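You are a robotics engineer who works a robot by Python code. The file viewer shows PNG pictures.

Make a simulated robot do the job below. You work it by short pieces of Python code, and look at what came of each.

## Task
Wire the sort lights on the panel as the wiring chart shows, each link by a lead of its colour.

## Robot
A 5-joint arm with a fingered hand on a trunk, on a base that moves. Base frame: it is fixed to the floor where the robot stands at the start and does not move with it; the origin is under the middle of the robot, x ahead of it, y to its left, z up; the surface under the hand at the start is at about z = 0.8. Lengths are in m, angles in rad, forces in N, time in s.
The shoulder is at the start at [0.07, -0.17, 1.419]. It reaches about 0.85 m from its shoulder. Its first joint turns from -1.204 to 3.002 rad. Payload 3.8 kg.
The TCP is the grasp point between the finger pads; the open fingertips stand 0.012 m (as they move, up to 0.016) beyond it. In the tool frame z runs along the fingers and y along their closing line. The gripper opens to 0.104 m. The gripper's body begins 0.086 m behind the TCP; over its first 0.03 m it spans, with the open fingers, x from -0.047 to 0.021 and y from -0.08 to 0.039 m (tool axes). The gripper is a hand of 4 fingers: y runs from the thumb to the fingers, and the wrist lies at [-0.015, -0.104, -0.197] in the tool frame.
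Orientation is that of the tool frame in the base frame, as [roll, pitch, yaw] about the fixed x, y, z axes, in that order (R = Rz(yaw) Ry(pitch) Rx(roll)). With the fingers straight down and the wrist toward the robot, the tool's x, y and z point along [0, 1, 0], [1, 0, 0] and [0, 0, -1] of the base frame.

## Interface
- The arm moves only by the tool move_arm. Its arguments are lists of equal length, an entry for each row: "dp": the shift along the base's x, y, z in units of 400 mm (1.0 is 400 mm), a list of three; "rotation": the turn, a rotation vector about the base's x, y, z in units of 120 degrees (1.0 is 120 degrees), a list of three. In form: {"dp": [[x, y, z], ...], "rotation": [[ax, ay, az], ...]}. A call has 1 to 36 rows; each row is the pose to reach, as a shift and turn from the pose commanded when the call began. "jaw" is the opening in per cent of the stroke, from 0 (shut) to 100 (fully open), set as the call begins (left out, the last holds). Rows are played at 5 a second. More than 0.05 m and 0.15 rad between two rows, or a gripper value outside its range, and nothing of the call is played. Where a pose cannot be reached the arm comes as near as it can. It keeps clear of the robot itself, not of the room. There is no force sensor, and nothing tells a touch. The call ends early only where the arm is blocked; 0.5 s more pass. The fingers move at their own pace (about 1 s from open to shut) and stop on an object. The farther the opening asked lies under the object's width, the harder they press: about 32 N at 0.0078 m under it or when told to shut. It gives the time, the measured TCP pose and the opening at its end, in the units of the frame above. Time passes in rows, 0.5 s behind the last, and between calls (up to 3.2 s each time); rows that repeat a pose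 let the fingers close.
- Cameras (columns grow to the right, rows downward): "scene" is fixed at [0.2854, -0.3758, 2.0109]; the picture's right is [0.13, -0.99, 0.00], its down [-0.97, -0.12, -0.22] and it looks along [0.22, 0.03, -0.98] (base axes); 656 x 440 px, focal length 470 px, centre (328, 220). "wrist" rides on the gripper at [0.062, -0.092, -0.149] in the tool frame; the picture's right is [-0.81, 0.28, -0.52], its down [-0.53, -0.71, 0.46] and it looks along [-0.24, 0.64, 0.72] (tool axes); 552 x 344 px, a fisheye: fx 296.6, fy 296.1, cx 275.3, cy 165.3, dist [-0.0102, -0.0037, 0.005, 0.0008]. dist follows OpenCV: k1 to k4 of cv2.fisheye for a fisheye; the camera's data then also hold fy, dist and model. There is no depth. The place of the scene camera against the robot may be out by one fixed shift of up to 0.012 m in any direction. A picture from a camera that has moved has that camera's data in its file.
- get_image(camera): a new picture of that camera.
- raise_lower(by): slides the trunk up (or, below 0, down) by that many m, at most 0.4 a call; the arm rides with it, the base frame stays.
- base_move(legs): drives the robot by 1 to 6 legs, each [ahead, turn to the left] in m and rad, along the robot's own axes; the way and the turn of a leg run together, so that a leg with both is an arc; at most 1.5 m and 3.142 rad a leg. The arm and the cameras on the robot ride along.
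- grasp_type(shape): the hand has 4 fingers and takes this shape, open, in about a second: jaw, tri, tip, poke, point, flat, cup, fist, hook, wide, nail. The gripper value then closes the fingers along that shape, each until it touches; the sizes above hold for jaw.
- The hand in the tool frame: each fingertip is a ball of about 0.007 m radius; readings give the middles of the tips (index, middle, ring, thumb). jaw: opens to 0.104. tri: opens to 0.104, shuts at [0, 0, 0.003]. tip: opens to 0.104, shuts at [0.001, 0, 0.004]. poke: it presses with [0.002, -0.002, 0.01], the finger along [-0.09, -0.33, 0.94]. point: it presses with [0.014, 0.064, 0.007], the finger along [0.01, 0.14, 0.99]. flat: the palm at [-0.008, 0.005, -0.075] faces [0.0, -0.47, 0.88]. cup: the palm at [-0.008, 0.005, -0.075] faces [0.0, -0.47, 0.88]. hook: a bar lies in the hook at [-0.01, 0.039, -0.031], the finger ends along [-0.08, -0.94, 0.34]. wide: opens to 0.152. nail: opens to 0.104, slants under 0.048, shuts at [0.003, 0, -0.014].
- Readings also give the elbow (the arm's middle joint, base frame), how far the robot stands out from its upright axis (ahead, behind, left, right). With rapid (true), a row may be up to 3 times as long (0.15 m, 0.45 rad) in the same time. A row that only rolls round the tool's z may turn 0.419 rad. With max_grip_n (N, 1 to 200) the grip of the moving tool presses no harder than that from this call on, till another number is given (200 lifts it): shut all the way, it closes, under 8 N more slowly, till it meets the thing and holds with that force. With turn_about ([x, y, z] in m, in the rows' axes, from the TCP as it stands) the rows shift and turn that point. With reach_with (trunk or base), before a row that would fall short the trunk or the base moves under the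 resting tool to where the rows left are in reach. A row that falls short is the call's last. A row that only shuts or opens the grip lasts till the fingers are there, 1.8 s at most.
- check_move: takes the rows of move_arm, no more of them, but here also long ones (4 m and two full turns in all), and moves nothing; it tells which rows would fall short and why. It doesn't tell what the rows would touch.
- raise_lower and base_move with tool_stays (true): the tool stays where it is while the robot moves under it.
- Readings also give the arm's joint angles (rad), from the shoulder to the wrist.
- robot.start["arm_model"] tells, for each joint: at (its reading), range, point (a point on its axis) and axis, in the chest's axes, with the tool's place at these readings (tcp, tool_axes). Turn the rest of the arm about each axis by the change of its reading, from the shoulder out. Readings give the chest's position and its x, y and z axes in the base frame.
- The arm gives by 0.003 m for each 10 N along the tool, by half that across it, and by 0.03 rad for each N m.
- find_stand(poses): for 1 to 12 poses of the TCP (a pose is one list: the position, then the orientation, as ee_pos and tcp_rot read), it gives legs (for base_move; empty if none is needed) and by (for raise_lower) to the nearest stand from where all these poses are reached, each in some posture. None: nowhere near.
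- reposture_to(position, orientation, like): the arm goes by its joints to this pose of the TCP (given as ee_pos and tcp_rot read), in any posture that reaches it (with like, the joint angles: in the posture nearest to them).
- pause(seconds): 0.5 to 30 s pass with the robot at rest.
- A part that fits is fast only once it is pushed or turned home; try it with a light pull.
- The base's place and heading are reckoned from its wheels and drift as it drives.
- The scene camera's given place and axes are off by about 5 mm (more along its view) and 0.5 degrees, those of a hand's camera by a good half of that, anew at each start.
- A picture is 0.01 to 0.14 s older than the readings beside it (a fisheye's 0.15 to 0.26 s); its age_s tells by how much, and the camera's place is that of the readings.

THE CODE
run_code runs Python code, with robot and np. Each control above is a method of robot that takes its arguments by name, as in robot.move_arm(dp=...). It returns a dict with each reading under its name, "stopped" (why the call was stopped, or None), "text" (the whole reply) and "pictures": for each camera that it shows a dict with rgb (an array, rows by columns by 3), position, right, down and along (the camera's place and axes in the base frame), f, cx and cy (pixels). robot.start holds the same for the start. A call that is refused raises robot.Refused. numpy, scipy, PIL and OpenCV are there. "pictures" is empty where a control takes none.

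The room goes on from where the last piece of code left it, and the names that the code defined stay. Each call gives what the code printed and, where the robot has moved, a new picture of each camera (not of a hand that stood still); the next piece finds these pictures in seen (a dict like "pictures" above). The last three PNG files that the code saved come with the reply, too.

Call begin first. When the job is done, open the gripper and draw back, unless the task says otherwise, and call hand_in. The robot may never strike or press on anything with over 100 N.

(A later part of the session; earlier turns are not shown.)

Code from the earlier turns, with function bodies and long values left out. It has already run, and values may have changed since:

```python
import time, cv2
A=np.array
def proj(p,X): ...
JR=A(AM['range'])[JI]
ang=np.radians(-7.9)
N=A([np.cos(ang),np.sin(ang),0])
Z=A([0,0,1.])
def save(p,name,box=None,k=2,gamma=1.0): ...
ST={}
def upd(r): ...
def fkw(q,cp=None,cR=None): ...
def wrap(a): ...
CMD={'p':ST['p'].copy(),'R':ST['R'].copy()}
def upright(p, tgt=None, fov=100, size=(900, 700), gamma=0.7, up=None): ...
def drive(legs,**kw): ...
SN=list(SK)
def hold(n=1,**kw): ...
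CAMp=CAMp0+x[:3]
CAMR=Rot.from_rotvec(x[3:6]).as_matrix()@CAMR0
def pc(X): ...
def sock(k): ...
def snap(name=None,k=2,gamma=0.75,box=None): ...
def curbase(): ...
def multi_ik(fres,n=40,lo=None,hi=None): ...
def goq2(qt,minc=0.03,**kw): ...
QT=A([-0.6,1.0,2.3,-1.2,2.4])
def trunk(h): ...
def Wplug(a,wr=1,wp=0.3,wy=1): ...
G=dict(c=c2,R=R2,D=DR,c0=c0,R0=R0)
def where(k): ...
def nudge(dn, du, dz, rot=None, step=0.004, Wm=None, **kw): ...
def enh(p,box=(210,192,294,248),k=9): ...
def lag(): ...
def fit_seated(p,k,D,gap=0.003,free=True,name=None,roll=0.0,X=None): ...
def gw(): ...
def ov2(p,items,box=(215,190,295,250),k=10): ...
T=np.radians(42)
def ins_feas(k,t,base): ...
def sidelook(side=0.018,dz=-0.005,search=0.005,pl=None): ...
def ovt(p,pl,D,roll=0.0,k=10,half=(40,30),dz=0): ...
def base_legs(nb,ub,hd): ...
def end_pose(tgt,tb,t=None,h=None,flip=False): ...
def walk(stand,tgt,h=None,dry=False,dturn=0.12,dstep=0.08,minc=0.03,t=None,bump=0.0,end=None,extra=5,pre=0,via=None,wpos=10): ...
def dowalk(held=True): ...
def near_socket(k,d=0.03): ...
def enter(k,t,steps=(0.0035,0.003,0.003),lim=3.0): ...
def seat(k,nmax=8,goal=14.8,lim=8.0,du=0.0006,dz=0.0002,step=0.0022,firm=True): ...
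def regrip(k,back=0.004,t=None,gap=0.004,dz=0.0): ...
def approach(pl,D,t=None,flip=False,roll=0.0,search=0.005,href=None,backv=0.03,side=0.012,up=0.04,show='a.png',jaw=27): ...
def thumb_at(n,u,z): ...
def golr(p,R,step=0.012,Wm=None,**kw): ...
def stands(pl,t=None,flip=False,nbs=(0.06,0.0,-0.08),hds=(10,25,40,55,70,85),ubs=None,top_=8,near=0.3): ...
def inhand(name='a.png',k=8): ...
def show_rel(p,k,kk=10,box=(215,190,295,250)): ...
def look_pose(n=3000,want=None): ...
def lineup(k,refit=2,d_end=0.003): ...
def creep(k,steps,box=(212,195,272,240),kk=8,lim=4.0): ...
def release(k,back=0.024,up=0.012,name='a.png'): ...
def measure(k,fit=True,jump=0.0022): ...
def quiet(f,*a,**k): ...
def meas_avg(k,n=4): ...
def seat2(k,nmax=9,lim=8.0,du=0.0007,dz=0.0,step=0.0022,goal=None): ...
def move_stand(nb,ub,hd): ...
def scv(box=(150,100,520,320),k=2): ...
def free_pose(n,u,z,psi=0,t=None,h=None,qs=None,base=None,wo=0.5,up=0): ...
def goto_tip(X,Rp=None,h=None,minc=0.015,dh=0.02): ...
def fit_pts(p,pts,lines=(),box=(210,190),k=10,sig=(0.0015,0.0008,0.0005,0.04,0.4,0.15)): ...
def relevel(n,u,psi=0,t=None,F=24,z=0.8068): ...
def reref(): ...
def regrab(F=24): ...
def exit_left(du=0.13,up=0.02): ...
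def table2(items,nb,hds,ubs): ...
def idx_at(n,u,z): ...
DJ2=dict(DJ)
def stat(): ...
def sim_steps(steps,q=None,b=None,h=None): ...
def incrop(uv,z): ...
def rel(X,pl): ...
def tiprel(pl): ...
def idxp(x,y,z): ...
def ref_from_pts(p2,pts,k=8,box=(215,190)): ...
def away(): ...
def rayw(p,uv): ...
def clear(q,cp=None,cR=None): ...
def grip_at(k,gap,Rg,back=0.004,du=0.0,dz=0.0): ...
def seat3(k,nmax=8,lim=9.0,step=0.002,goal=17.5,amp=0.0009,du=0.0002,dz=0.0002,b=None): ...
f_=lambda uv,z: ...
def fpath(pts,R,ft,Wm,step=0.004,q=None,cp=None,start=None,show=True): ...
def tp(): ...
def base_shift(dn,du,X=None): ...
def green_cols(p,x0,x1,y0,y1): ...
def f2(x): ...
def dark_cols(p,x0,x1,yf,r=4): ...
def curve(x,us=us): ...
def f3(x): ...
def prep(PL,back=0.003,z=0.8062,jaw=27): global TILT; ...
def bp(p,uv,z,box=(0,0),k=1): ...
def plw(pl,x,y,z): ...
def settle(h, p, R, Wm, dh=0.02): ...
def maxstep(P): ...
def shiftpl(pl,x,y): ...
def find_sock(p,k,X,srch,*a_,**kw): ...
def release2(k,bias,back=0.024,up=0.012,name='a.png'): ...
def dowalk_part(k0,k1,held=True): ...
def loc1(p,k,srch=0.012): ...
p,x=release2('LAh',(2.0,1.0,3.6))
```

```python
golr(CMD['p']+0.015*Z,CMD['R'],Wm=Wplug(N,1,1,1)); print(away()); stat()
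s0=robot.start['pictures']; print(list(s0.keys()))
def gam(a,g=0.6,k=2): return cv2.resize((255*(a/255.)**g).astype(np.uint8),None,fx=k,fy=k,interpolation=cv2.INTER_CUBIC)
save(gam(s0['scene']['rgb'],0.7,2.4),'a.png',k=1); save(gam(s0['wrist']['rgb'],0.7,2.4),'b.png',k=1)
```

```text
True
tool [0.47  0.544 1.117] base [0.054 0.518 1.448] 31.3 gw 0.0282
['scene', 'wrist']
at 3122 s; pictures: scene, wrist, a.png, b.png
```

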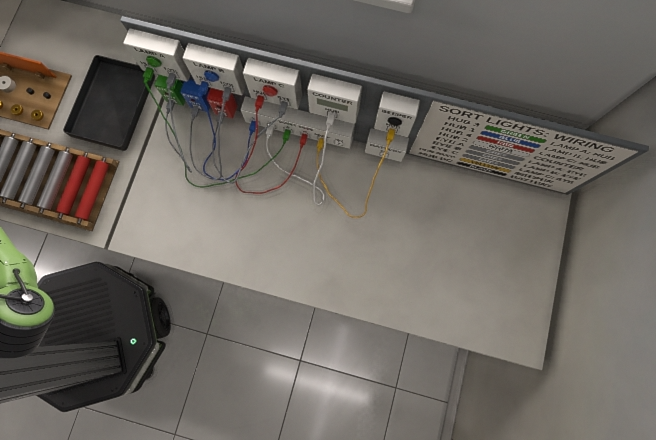

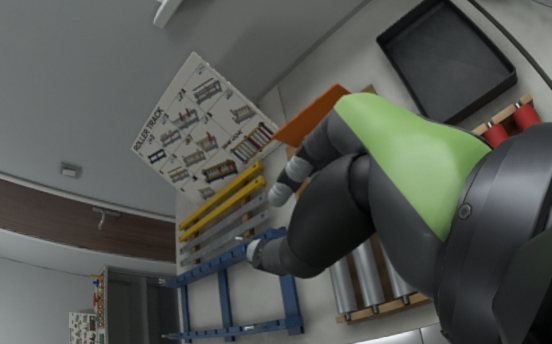

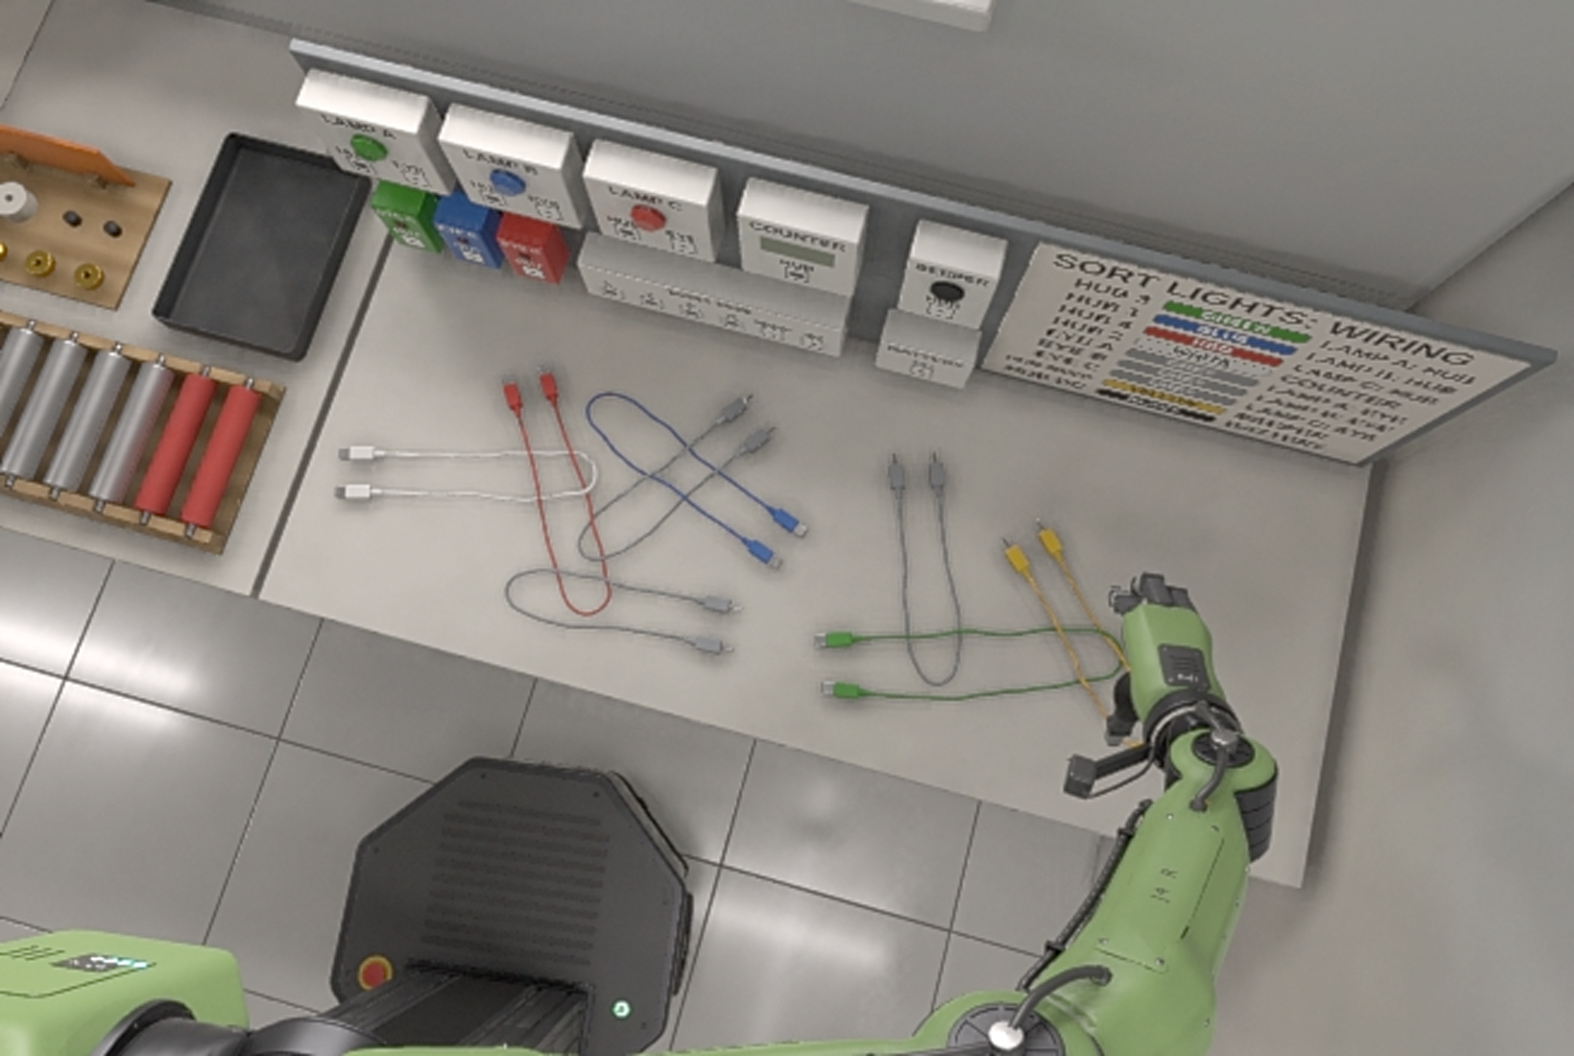

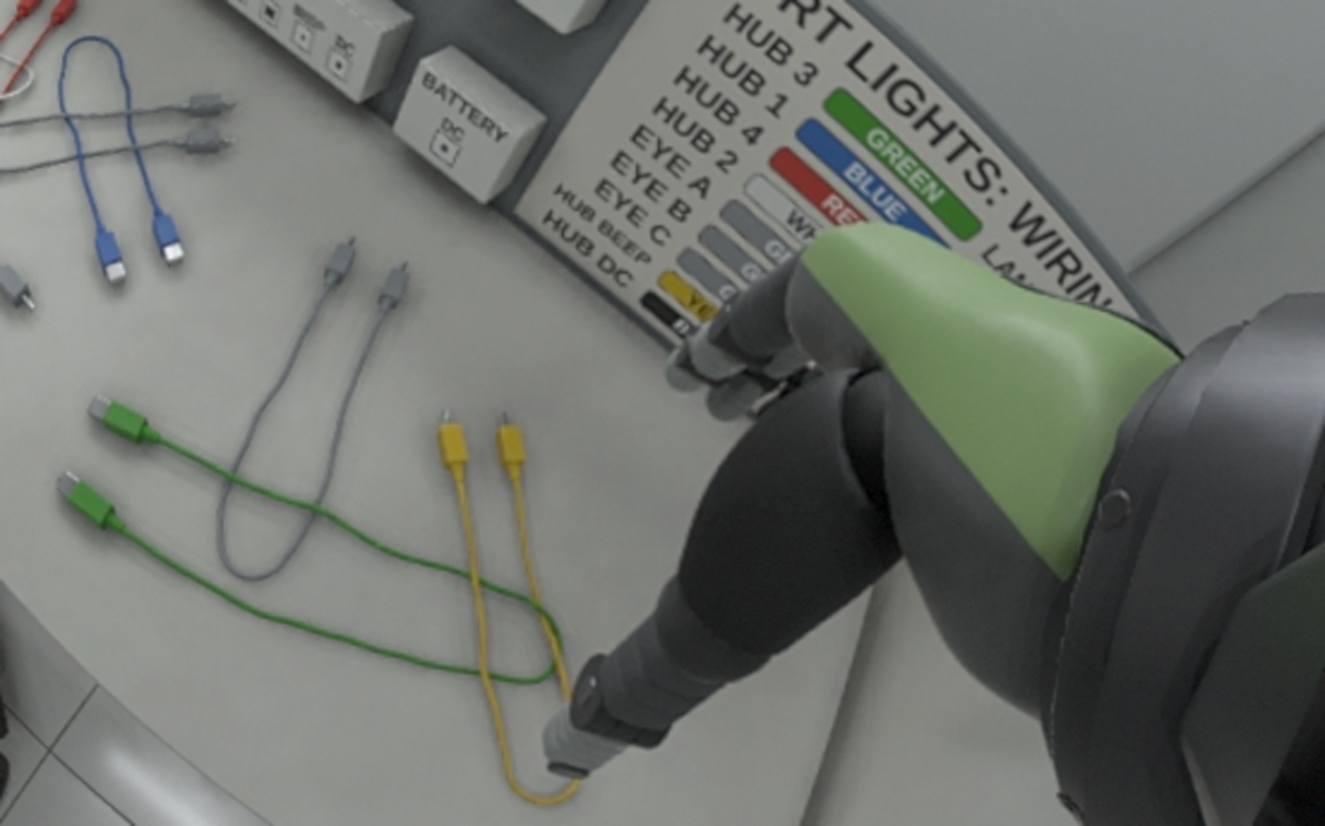

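```python
def viewpose(n,u,z,psi=0,t=None,h=None):
    h_,q=free_pose(n,u,z,psi=psi,t=t,h=h); return goq2(q,0.05)
def crops(p,keys,half=(26,20),k=8):
    out=[]
    for k_ in keys:
        u_=proj(p,sock(k_)-0.012*N)[0]; 
        if not(half[0]<u_[0]<552-half[0] and half[1]<u_[1]<344-half[1]): print(k_,'out of view'); continue
        x0,y0=int(u_[0]-half[0]),int(u_[1]-half[1]); im=enh(p,box=(x0,y0,x0+2*half[0],y0+2*half[1]),k=k).copy(); cv2.putText(im,k_,(5,25),0,0.9,(255,0,255),2); out.append(im)
    while len(out)%3: out.append(out[0]*0)
    return np.vstack([np.hstack(out[i:i+3]) for i in range(0,len(out),3)])
G['t']=T
print(viewpose(0.62,0.10,1.07)); hold(2); p1=snap()
save(crops(p1,['LAh','LAe','LBh','LBe','LCh','LCe','EA','EB','EC']),'a.png',k=1)
```

```text
pose [-0.64  1.19  1.8  -1.65  2.88] [0.62 0.1  1.07] psi -9 up -6 clear [0.23 0.15 0.9  0.23]
True
LAh out of view
EA out of view
EB out of view
at 3129 s; pictures: scene, wrist, a.png
```

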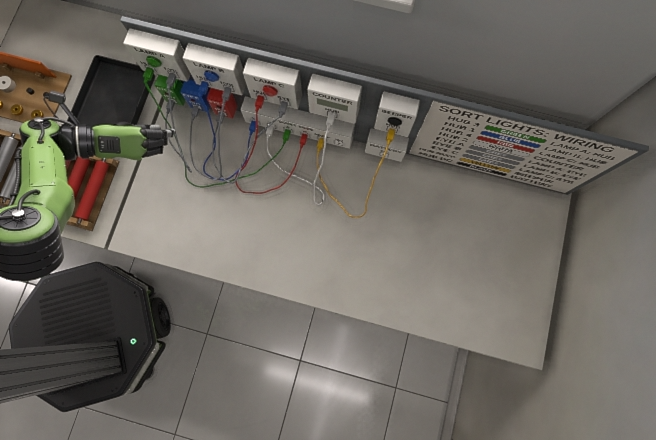

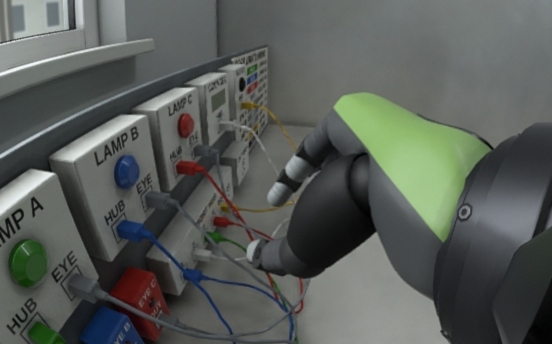

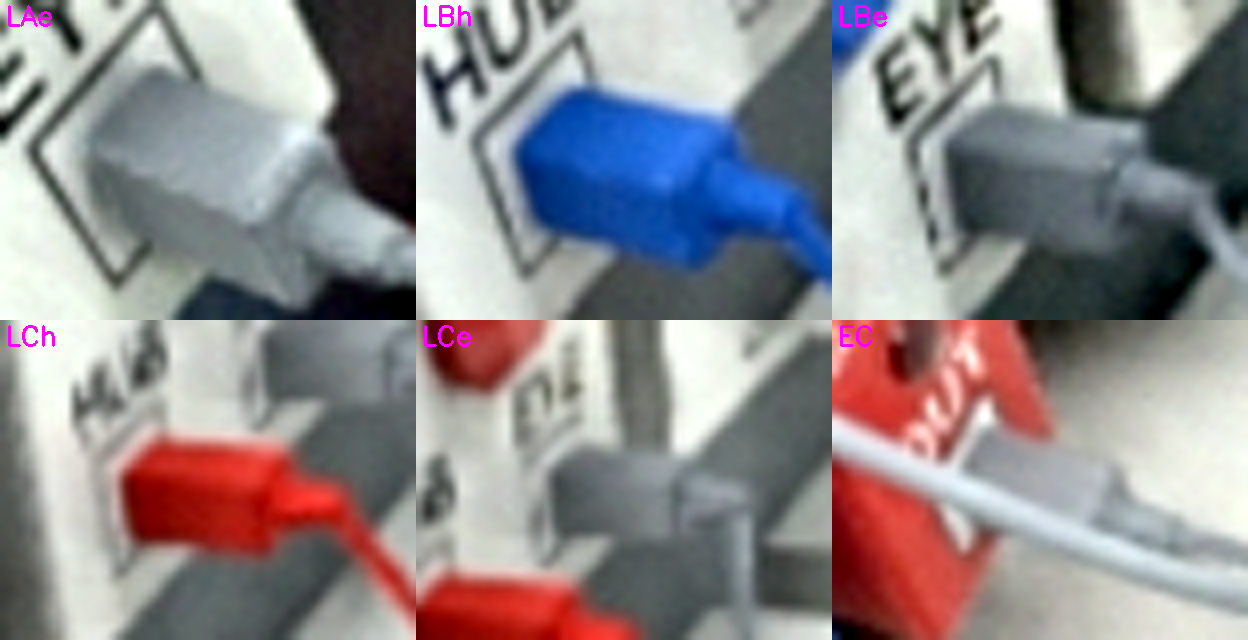

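```python
print(viewpose(0.58,0.20,1.08)); print(viewpose(0.66,0.29,1.02,h=1.448)); hold(2); p2=snap()
save(crops(p2,['LAh','LAe','LBh','EA','EB','EC'],half=(22,17),k=9),'a.png',k=1)
```

```text
pose [-0.6   1.11  2.12 -1.83  2.88] [0.58 0.2  1.08] psi -5 up -7 clear [0.25 0.19 0.92 0.21]
True
pose [-0.23  0.79  1.86 -1.52  2.58] [0.66 0.29 1.02] psi 3 up -7 clear [0.19 0.11 0.99 0.15]
True
at 3133 s; pictures: scene, wrist, a.png
```

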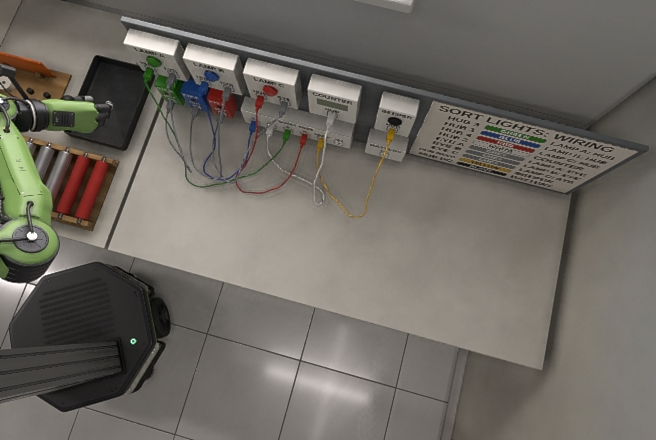

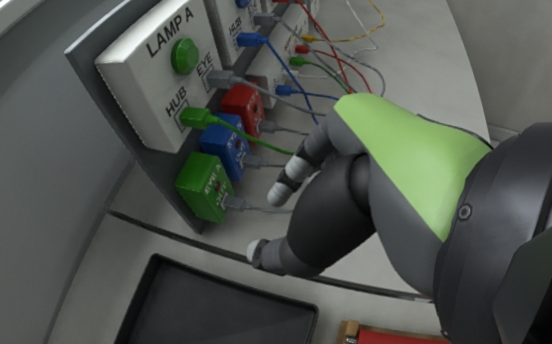

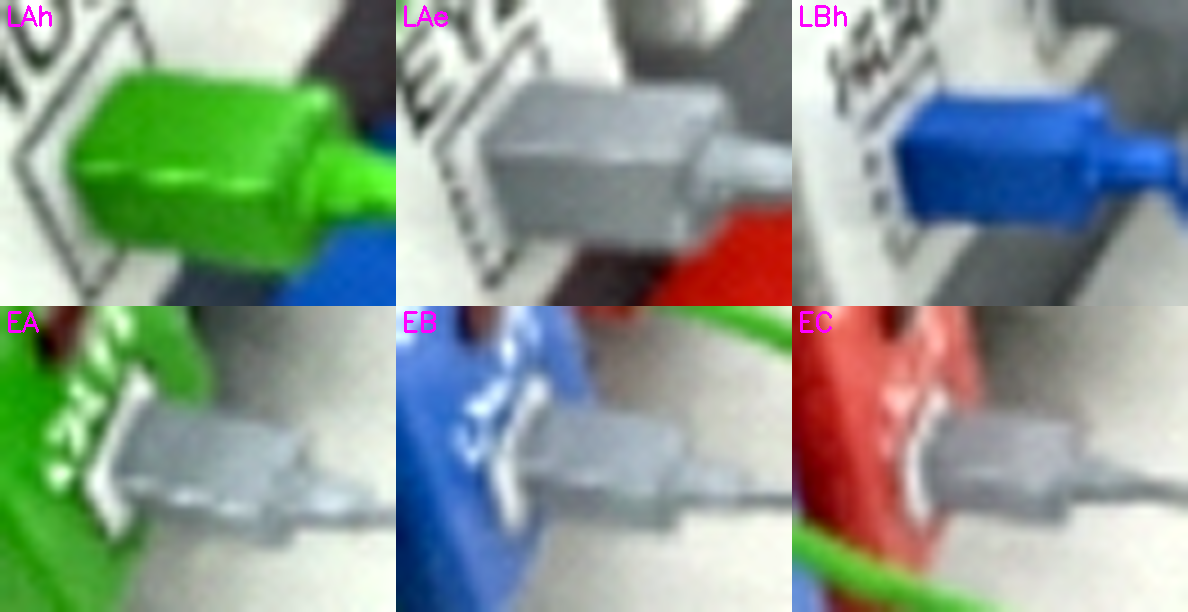

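```python
print(viewpose(0.55,0.33,1.10,h=1.448)); trunk(1.47); print(goq2(QT,minc=0.04)); stat()
drive([[-0.35,0.0]]); stat()
# arm pose with the camera high, looking ahead and down
def cam_pose(cpos_c,dir_c,n=30):
    cp,cR=ST['cp'],ST['cR']; cpos=cp+cR@A(cpos_c); dd=cR@A(dir_c,float); dd/=np.linalg.norm(dd)
    def fr_(q):
        p,R,_=fkw(q); c=p+R@CAMp; d=(R@CAMR).T@dd
        return np.r_[(c-cpos)*0.6,0.5*(d-A([-0.35,0.0,0.937])),0.01*(q-ST['q'])]
    lo=JR[:,0]+.1; hi=JR[:,1]-.1; lo[4]=0.3; hi[0]=1.6; lo[1]=0.25; lo[2]=0.4
    out=multi_ik(fr_,n,lo,hi)
    for c,q in out[:4]:
        p,R,_=fkw(q); print(round(c,4),np.round(q,2),'cam',np.round(cR.T@(p+R@CAMp-cp),2),'tcp',np.round(cR.T@(p-cp),2),'right',np.round(cR.T@(R@CAMR)[:,0],2),'along',np.round(cR.T@(R@CAMR)[:,2],2))
    return out
o_=cam_pose((0.35,-0.25,0.05),(1,0,-0.55))
```

```text
pose [-0.44  0.88  2.39 -1.89  2.74] [0.553 0.329 1.097] psi 5 up -7 clear [0.27 0.22 0.95 0.22]
True
True
tool [0.572 0.405 1.088] base [0.053 0.517 1.47 ] 31.3 gw 0.0282
tool [0.282 0.235 1.089] base [-0.235  0.345  1.469] 31.5 gw 0.0282
0.0012 [-0.26  2.47  2.2  -0.49  1.58] cam [ 0.39 -0.26 -0.  ] tcp [ 0.57 -0.29 -0.03] right [ 0.12 -0.12  0.99] along [ 0.99 -0.   -0.12]
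0.0016 [-0.49  2.16  2.41 -0.96  2.9 ] cam [ 0.38 -0.23 -0.03] tcp [ 0.52 -0.28 -0.15] right [-0.37 -0.93  0.01] along [ 0.81 -0.32 -0.48]
0.0032 [ 0.4   0.25  2.41 -1.8   1.74] cam [ 0.43 -0.2   0.  ] tcp [ 0.55 -0.22 -0.14] right [-0.72 -0.46 -0.52] along [ 0.67 -0.27 -0.69]
0.0517 [1.6  2.47 2.41 1.38 0.83] cam [-0.   -0.31  0.18] tcp [ 0.12 -0.17  0.12] right [-0.64  0.7   0.32] along [ 0.53  0.7  -0.47]
at 3141 s; pictures: scene, wrist
```

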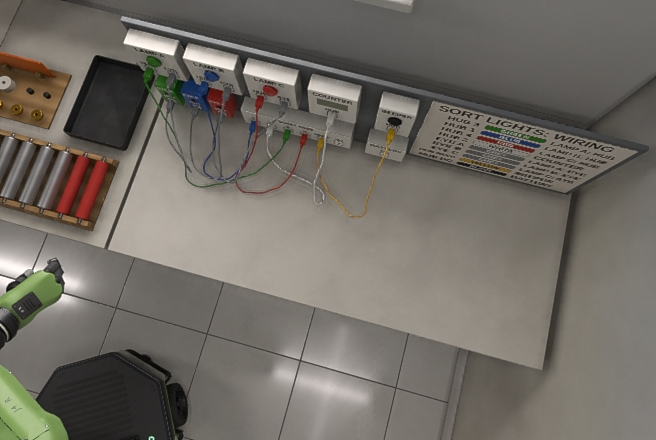

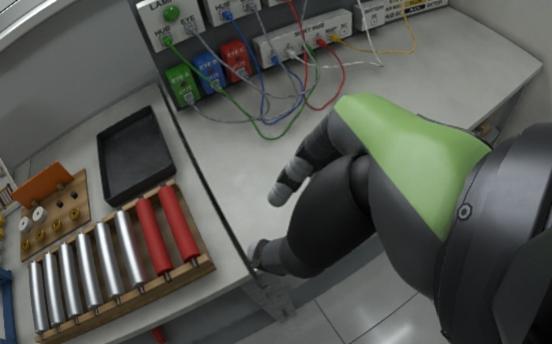

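```python
QS=A([0.45,0.35,2.35,-1.6,1.85]); print(goq2(QS,minc=0.05)); stat(); print(ST['r']['stands out'])
PAN=[]
def shot():
    upd(robot.pause(seconds=0.5)); p=snap(); PAN.append(p); hd=curbase()[2]; d=A([np.cos(hd+0.25),np.sin(hd+0.25),-0.55]); return upright(p,p['position']+d,fov=95,size=(760,620),gamma=0.7)
ims=[shot()]
for i in range(3):
    if drive([[0.0,0.6]])['stopped']: break
    ims.append(shot()); stat()
save(np.hstack(ims[:2]),'a.png',k=1); save(np.hstack(ims[2:]),'b.png',k=1)
```

```text
True
tool [0.385 0.435 1.383] base [-0.239  0.344  1.469] 31.5 gw 0.0282
[0.601, 0.272, 0.309, 0.353]
tool [0.232 0.764 1.383] base [-0.239  0.344  1.469] 65.0 gw 0.0282
tool [-0.086  0.954  1.382] base [-0.239  0.344  1.469] 99.2 gw 0.0282
tool [-0.46   0.933  1.384] base [-0.238  0.345  1.469] 133.8 gw 0.0282
at 3154 s; pictures: scene, wrist, a.png, b.png
```

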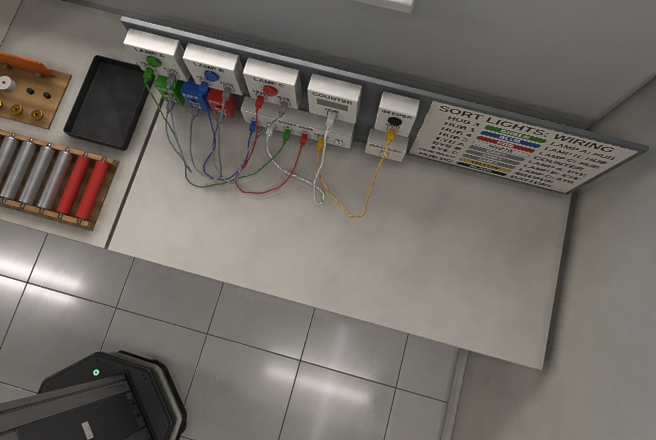

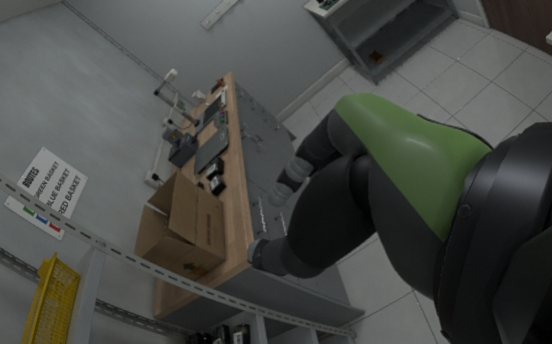

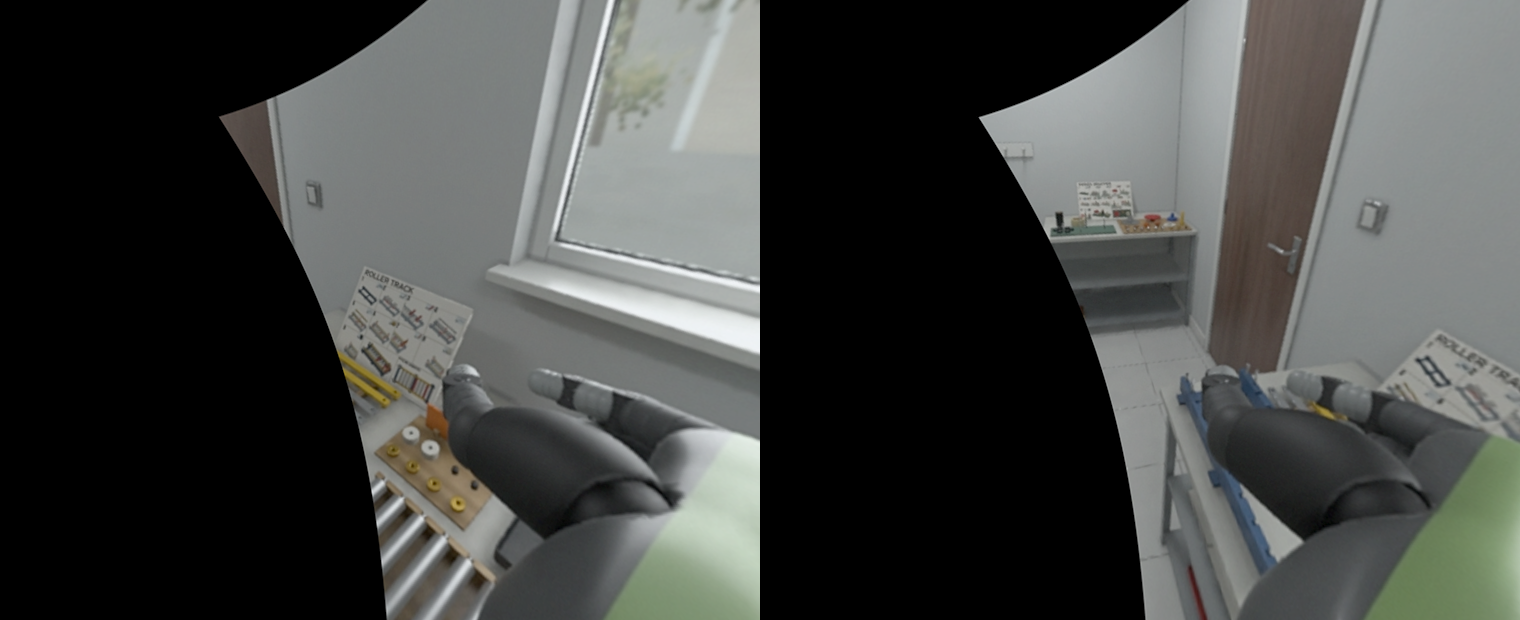

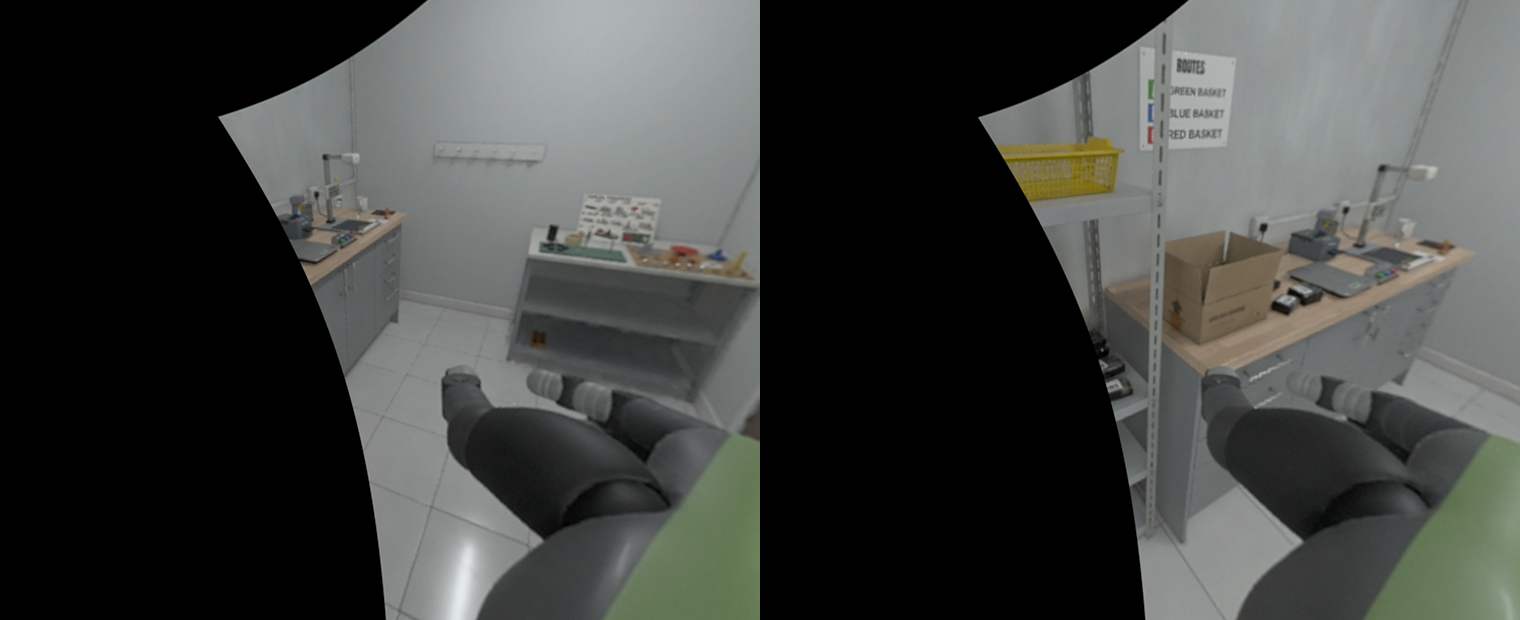

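```python
def upray(p,hd,uv,fov=95,size=(760,620),off=0.25,dz=-0.55):
    d=A([np.cos(hd+off),np.sin(hd+off),dz]); d/=np.linalg.norm(d); rt=np.cross(d,Z); rt/=np.linalg.norm(rt); dn=np.cross(d,rt); f=size[0]/2/np.tan(np.radians(fov/2))
    return d+(uv[0]-size[0]/2)/f*rt+(uv[1]-size[1]/2)/f*dn
def fl(p,hd,uv,z=0):
    d=upray(p,hd,uv); return np.round(pc(p['position']+d*(z-p['position'][2])/d[2])[0],2)
hd=curbase()[2]
print('rack post',fl(PAN[3],hd,(392,537)),'counter foot',fl(PAN[3],hd,(425,542)),'counter far foot',fl(PAN[3],hd,(643,385)))
h2=hd-np.radians(34.6)
print('counter far foot',fl(PAN[2],h2,(396,322)),'table feet',fl(PAN[2],h2,(508,360)),fl(PAN[2],h2,(690,400)))
h1=hd-np.radians(68.8); print('bench end',fl(PAN[1],h1,(400,392),0.8))
```

```text
rack post [-1.03  1.27  0.  ] counter foot [-0.95  1.38  0.  ] counter far foot [-0.95  3.16  0.  ]
counter far foot [-0.97  3.17  0.  ] table feet [-0.05  2.99  0.  ] [ 1.    3.02 -0.  ]
bench end [0.35 1.39 0.8 ]
at 3154 s; pictures: none, as the robot has not moved
```

```python
def heading(hd): return drive([[0.0,float(wrap(np.radians(hd)+ang-curbase()[2]))]])
heading(90); drive([[0.55,0.0]]); stat()
QD=A([0.45,0.3,2.0,-1.55,1.9]); pq,Rq,_=fkw(QD); print(np.round(pc(pq)[0],2),np.round(ST['cR'].T@(Rq@CAMR)[:,2],2))
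def shot2(name=None,dz=-0.9,off=-0.15):
    upd(robot.pause(seconds=0.5)); p=snap(); PAN.append(p); hd=curbase()[2]; d=A([np.cos(hd+off),np.sin(hd+off),dz]); return upright(p,p['position']+d,fov=100,size=(900,800),gamma=0.7)
heading(45); goq2(QD,minc=0.08); im1=shot2(); stat(); save(gam(PAN[-1]['rgb'],0.7,2.4),'a.png',k=1)
heading(10); im2=shot2(); stat(); save(gam(PAN[-1]['rgb'],0.7,2.4),'b.png',k=1)
```

```text
tool [0.015 1.464 1.384] base [-0.234  0.886  1.47 ] 89.8 gw 0.0282
[0.04 1.52 1.27] [ 0.58 -0.29 -0.76]
tool [0.409 1.127 1.269] base [-0.234  0.887  1.47 ] 43.8 gw 0.0282
tool [0.432 0.721 1.268] base [-0.234  0.887  1.47 ] 9.4 gw 0.0282
at 3168 s; pictures: scene, wrist, a.png, b.png
```

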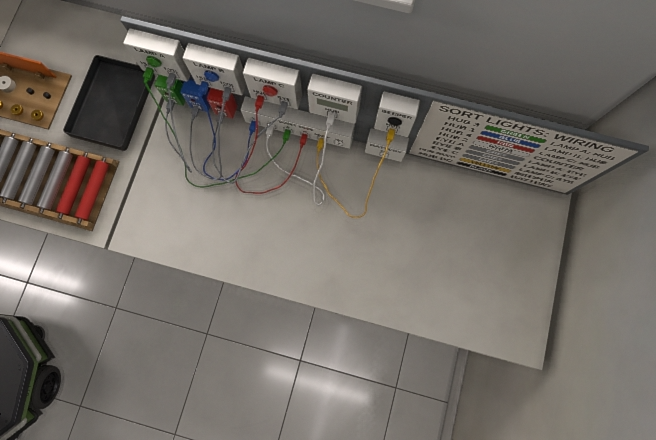

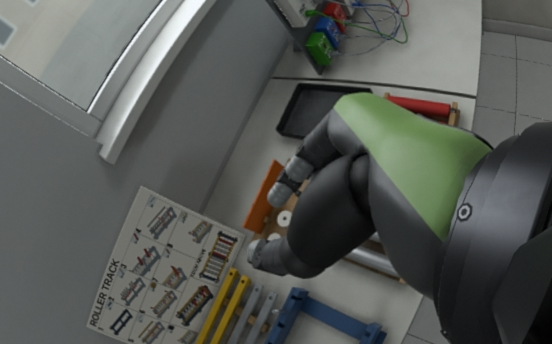

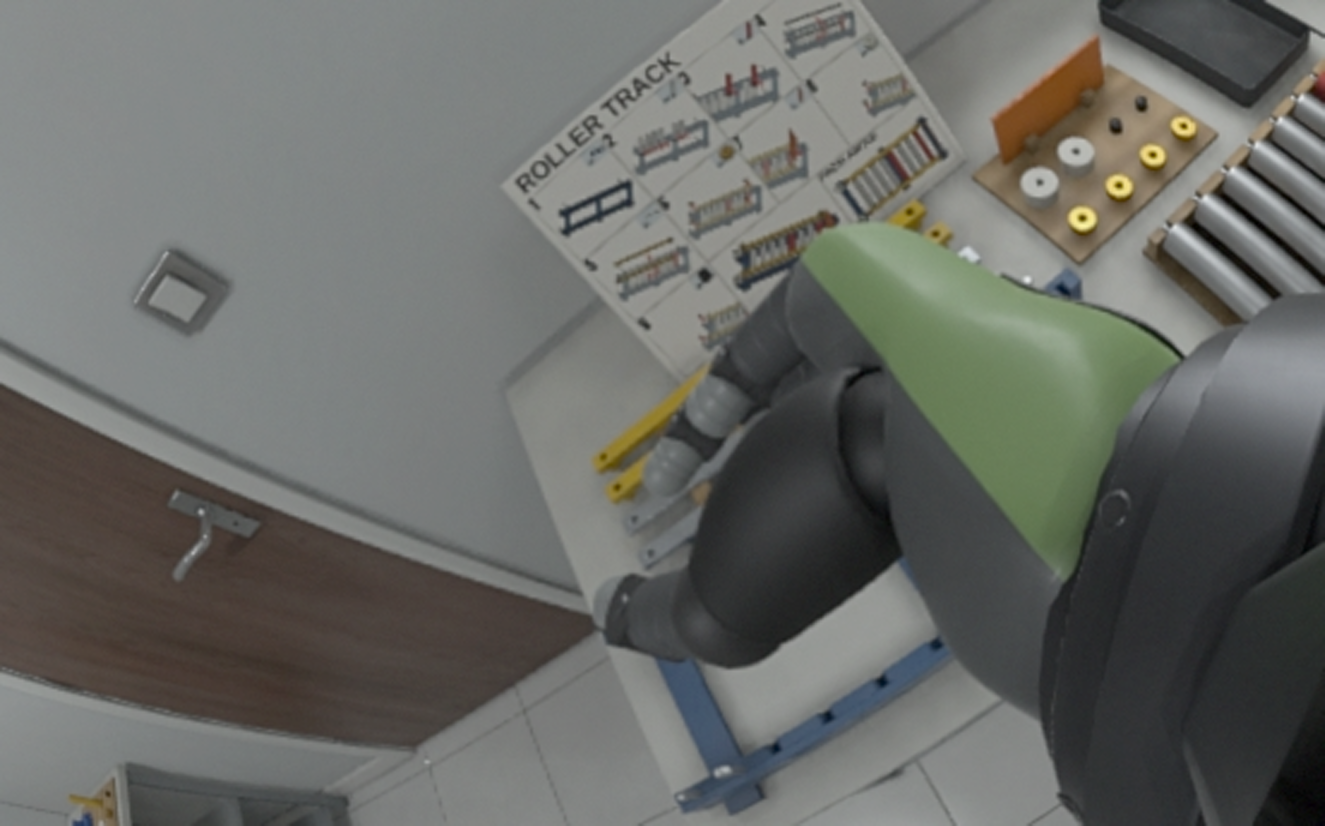

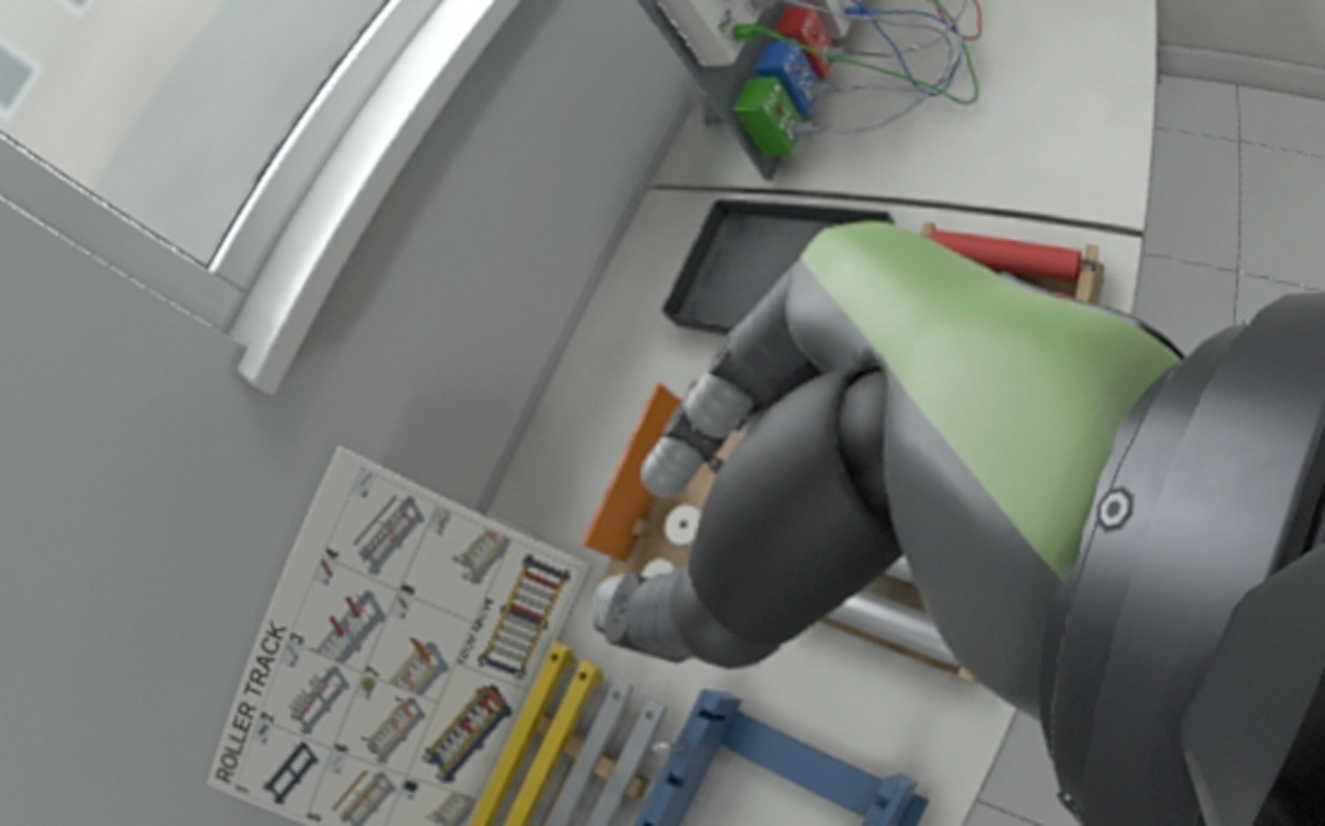

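```python
goq2(QS,minc=0.08); heading(90); drive([[0.95,0.0]]); stat()
def shot3():
    upd(robot.pause(seconds=0.5)); p=snap(); PAN.append(p); return gam(p['rgb'][:,:400],0.7,2)
ims=[]
for hd_ in (55,75): heading(hd_); ims.append(shot3())
save(np.hstack(ims),'a.png',k=1); ims=[]
for hd_ in (135,160): heading(hd_); ims.append(shot3()); stat()
save(np.hstack(ims),'b.png',k=1)
```

```text
tool [-0.012  2.4    1.386] base [-0.245  1.819  1.47 ] 91.2 gw 0.0282
tool [-0.494  2.395  1.386] base [-0.246  1.819  1.47 ] 136.4 gw 0.0282
tool [-0.704  2.247  1.385] base [-0.245  1.821  1.469] 160.0 gw 0.0282
at 3190 s; pictures: scene, wrist, a.png, b.png
```

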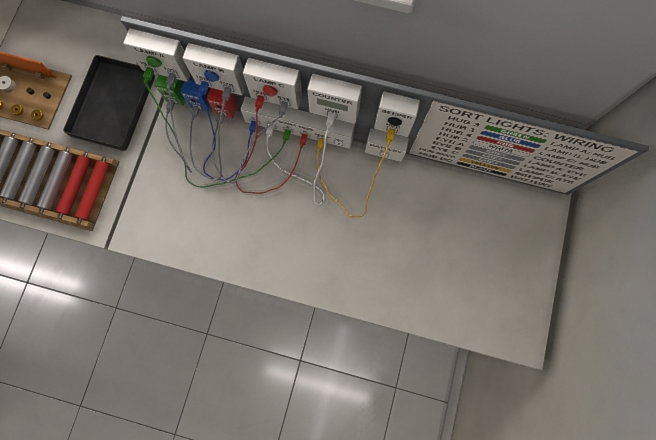

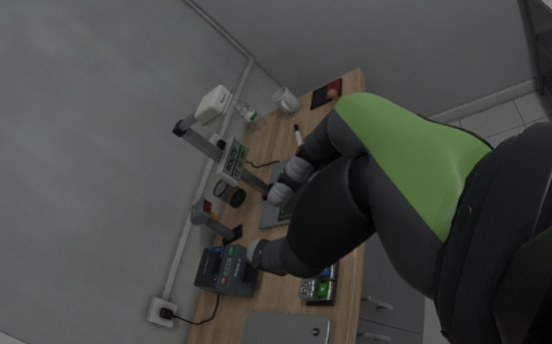

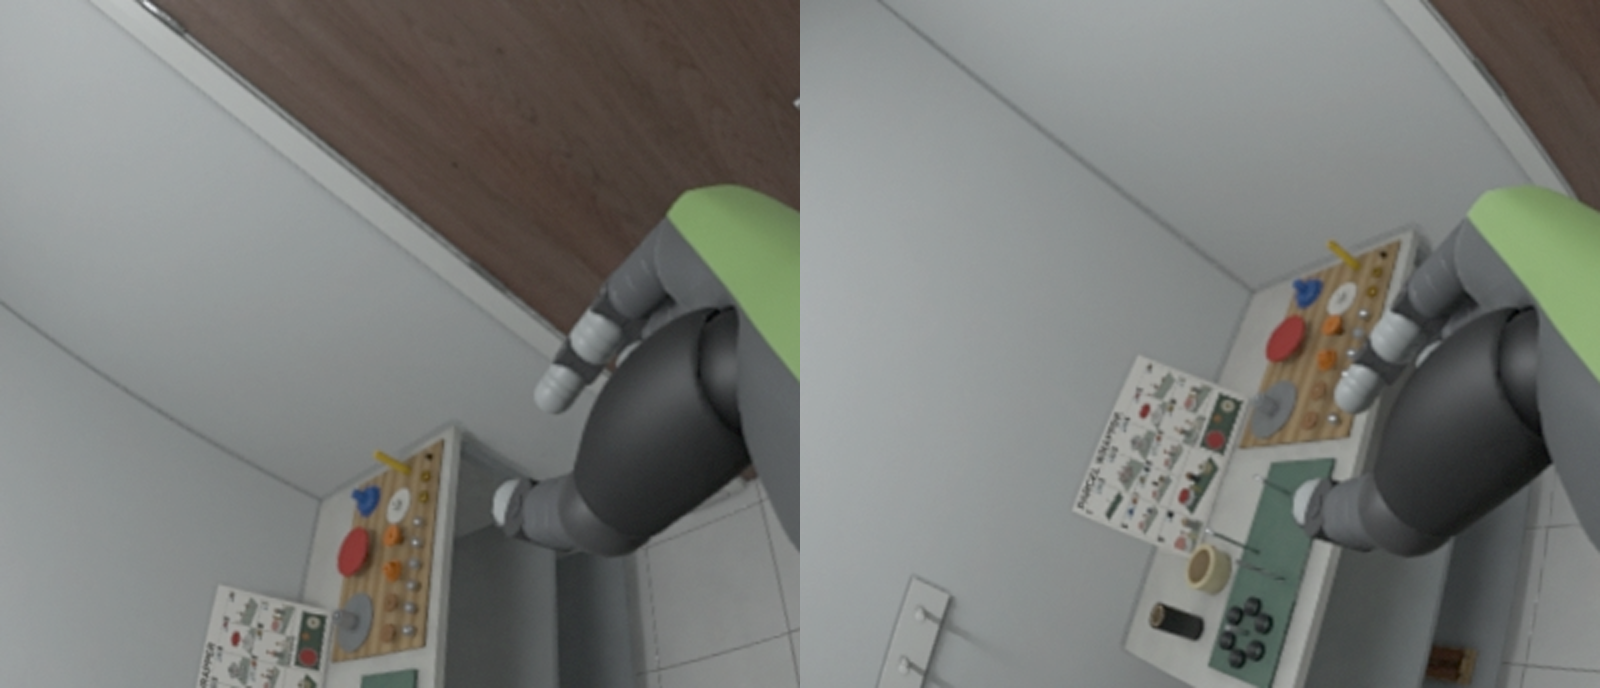

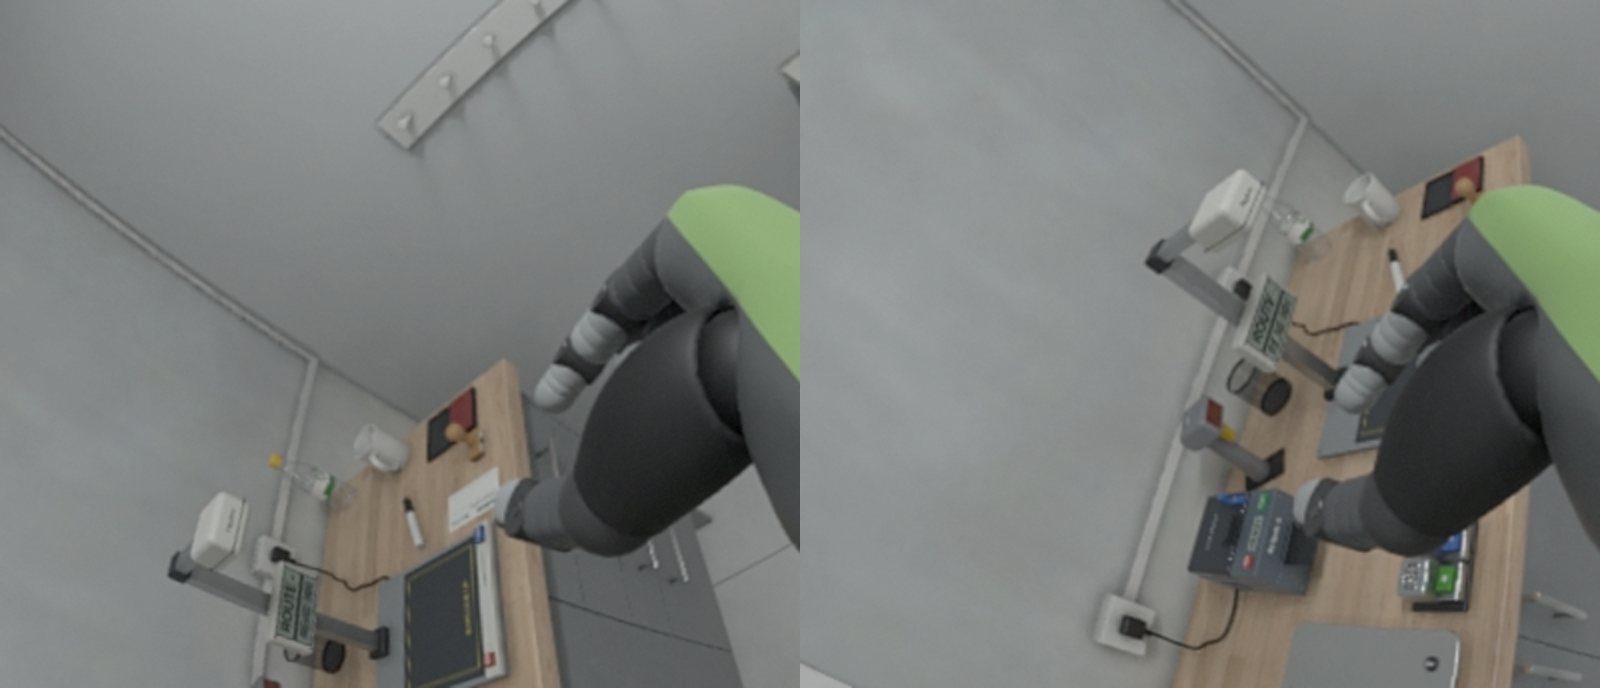

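```python
ims=[]
for hd_ in (195,222): heading(hd_); ims.append(shot3()); stat()
save(np.hstack(ims),'a.png',k=1)
```

```text
tool [-0.868  1.908  1.385] base [-0.245  1.819  1.47 ] -165.0 gw 0.0282
tool [-0.84   1.614  1.386] base [-0.245  1.819  1.47 ] -137.9 gw 0.0282
at 3195 s; pictures: scene, wrist, a.png
```

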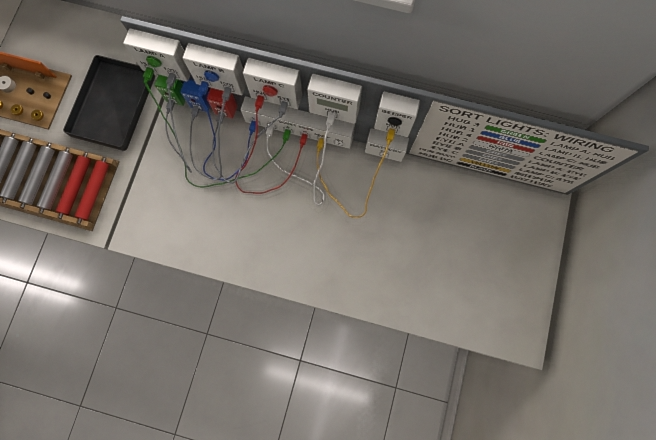

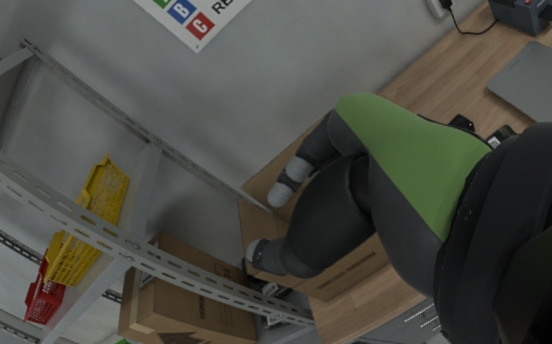

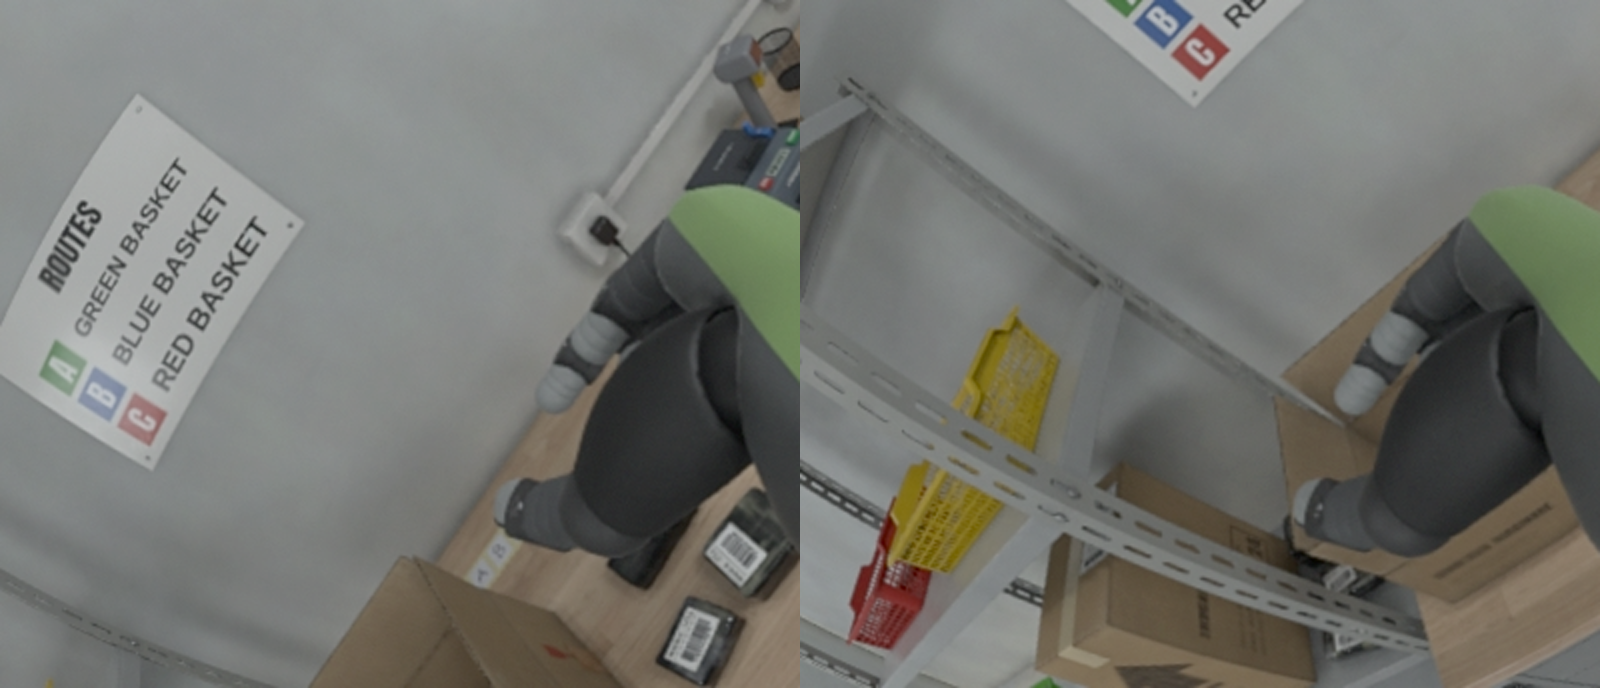

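```python
drive([[0.0,-1.2]]); heading(90); drive([[-1.45,0.0]]); stat(); heading(30); print(goq2(QT,minc=0.04)); stat()
```

```text
tool [-0.013  0.951  1.386] base [-0.258  0.372  1.47 ] 90.0 gw 0.0282
True
tool [0.251 0.238 1.088] base [-0.259  0.373  1.469] 28.8 gw 0.0282
at 3217 s; pictures: scene, wrist
```

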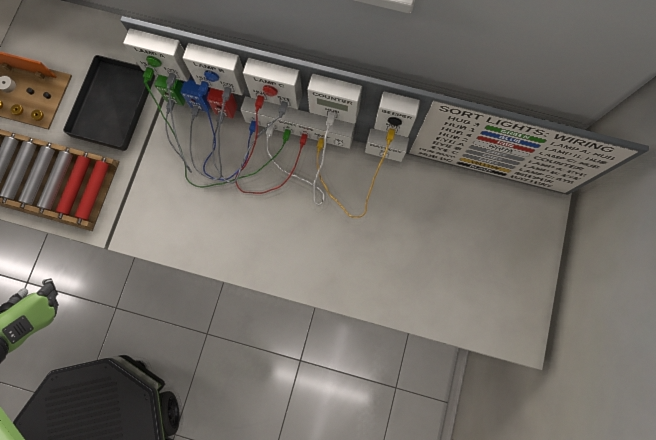

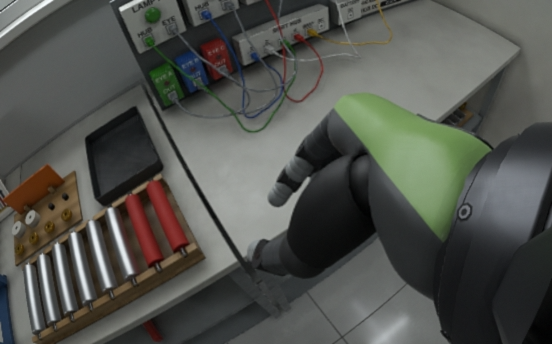

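```python
hold(1); p=snap(); im=enh(p,box=(110,0,400,130),k=5).copy()
for k_ in SN:
    u_=(proj(p,sock(k_))[0]-[110,0]+0.5)*5; cv2.circle(im,tuple(int(v) for v in u_),3,(255,0,255),-1)
save(im,'a.png',k=1)
```

```text
at 3217 s; pictures: scene, wrist, a.png
```

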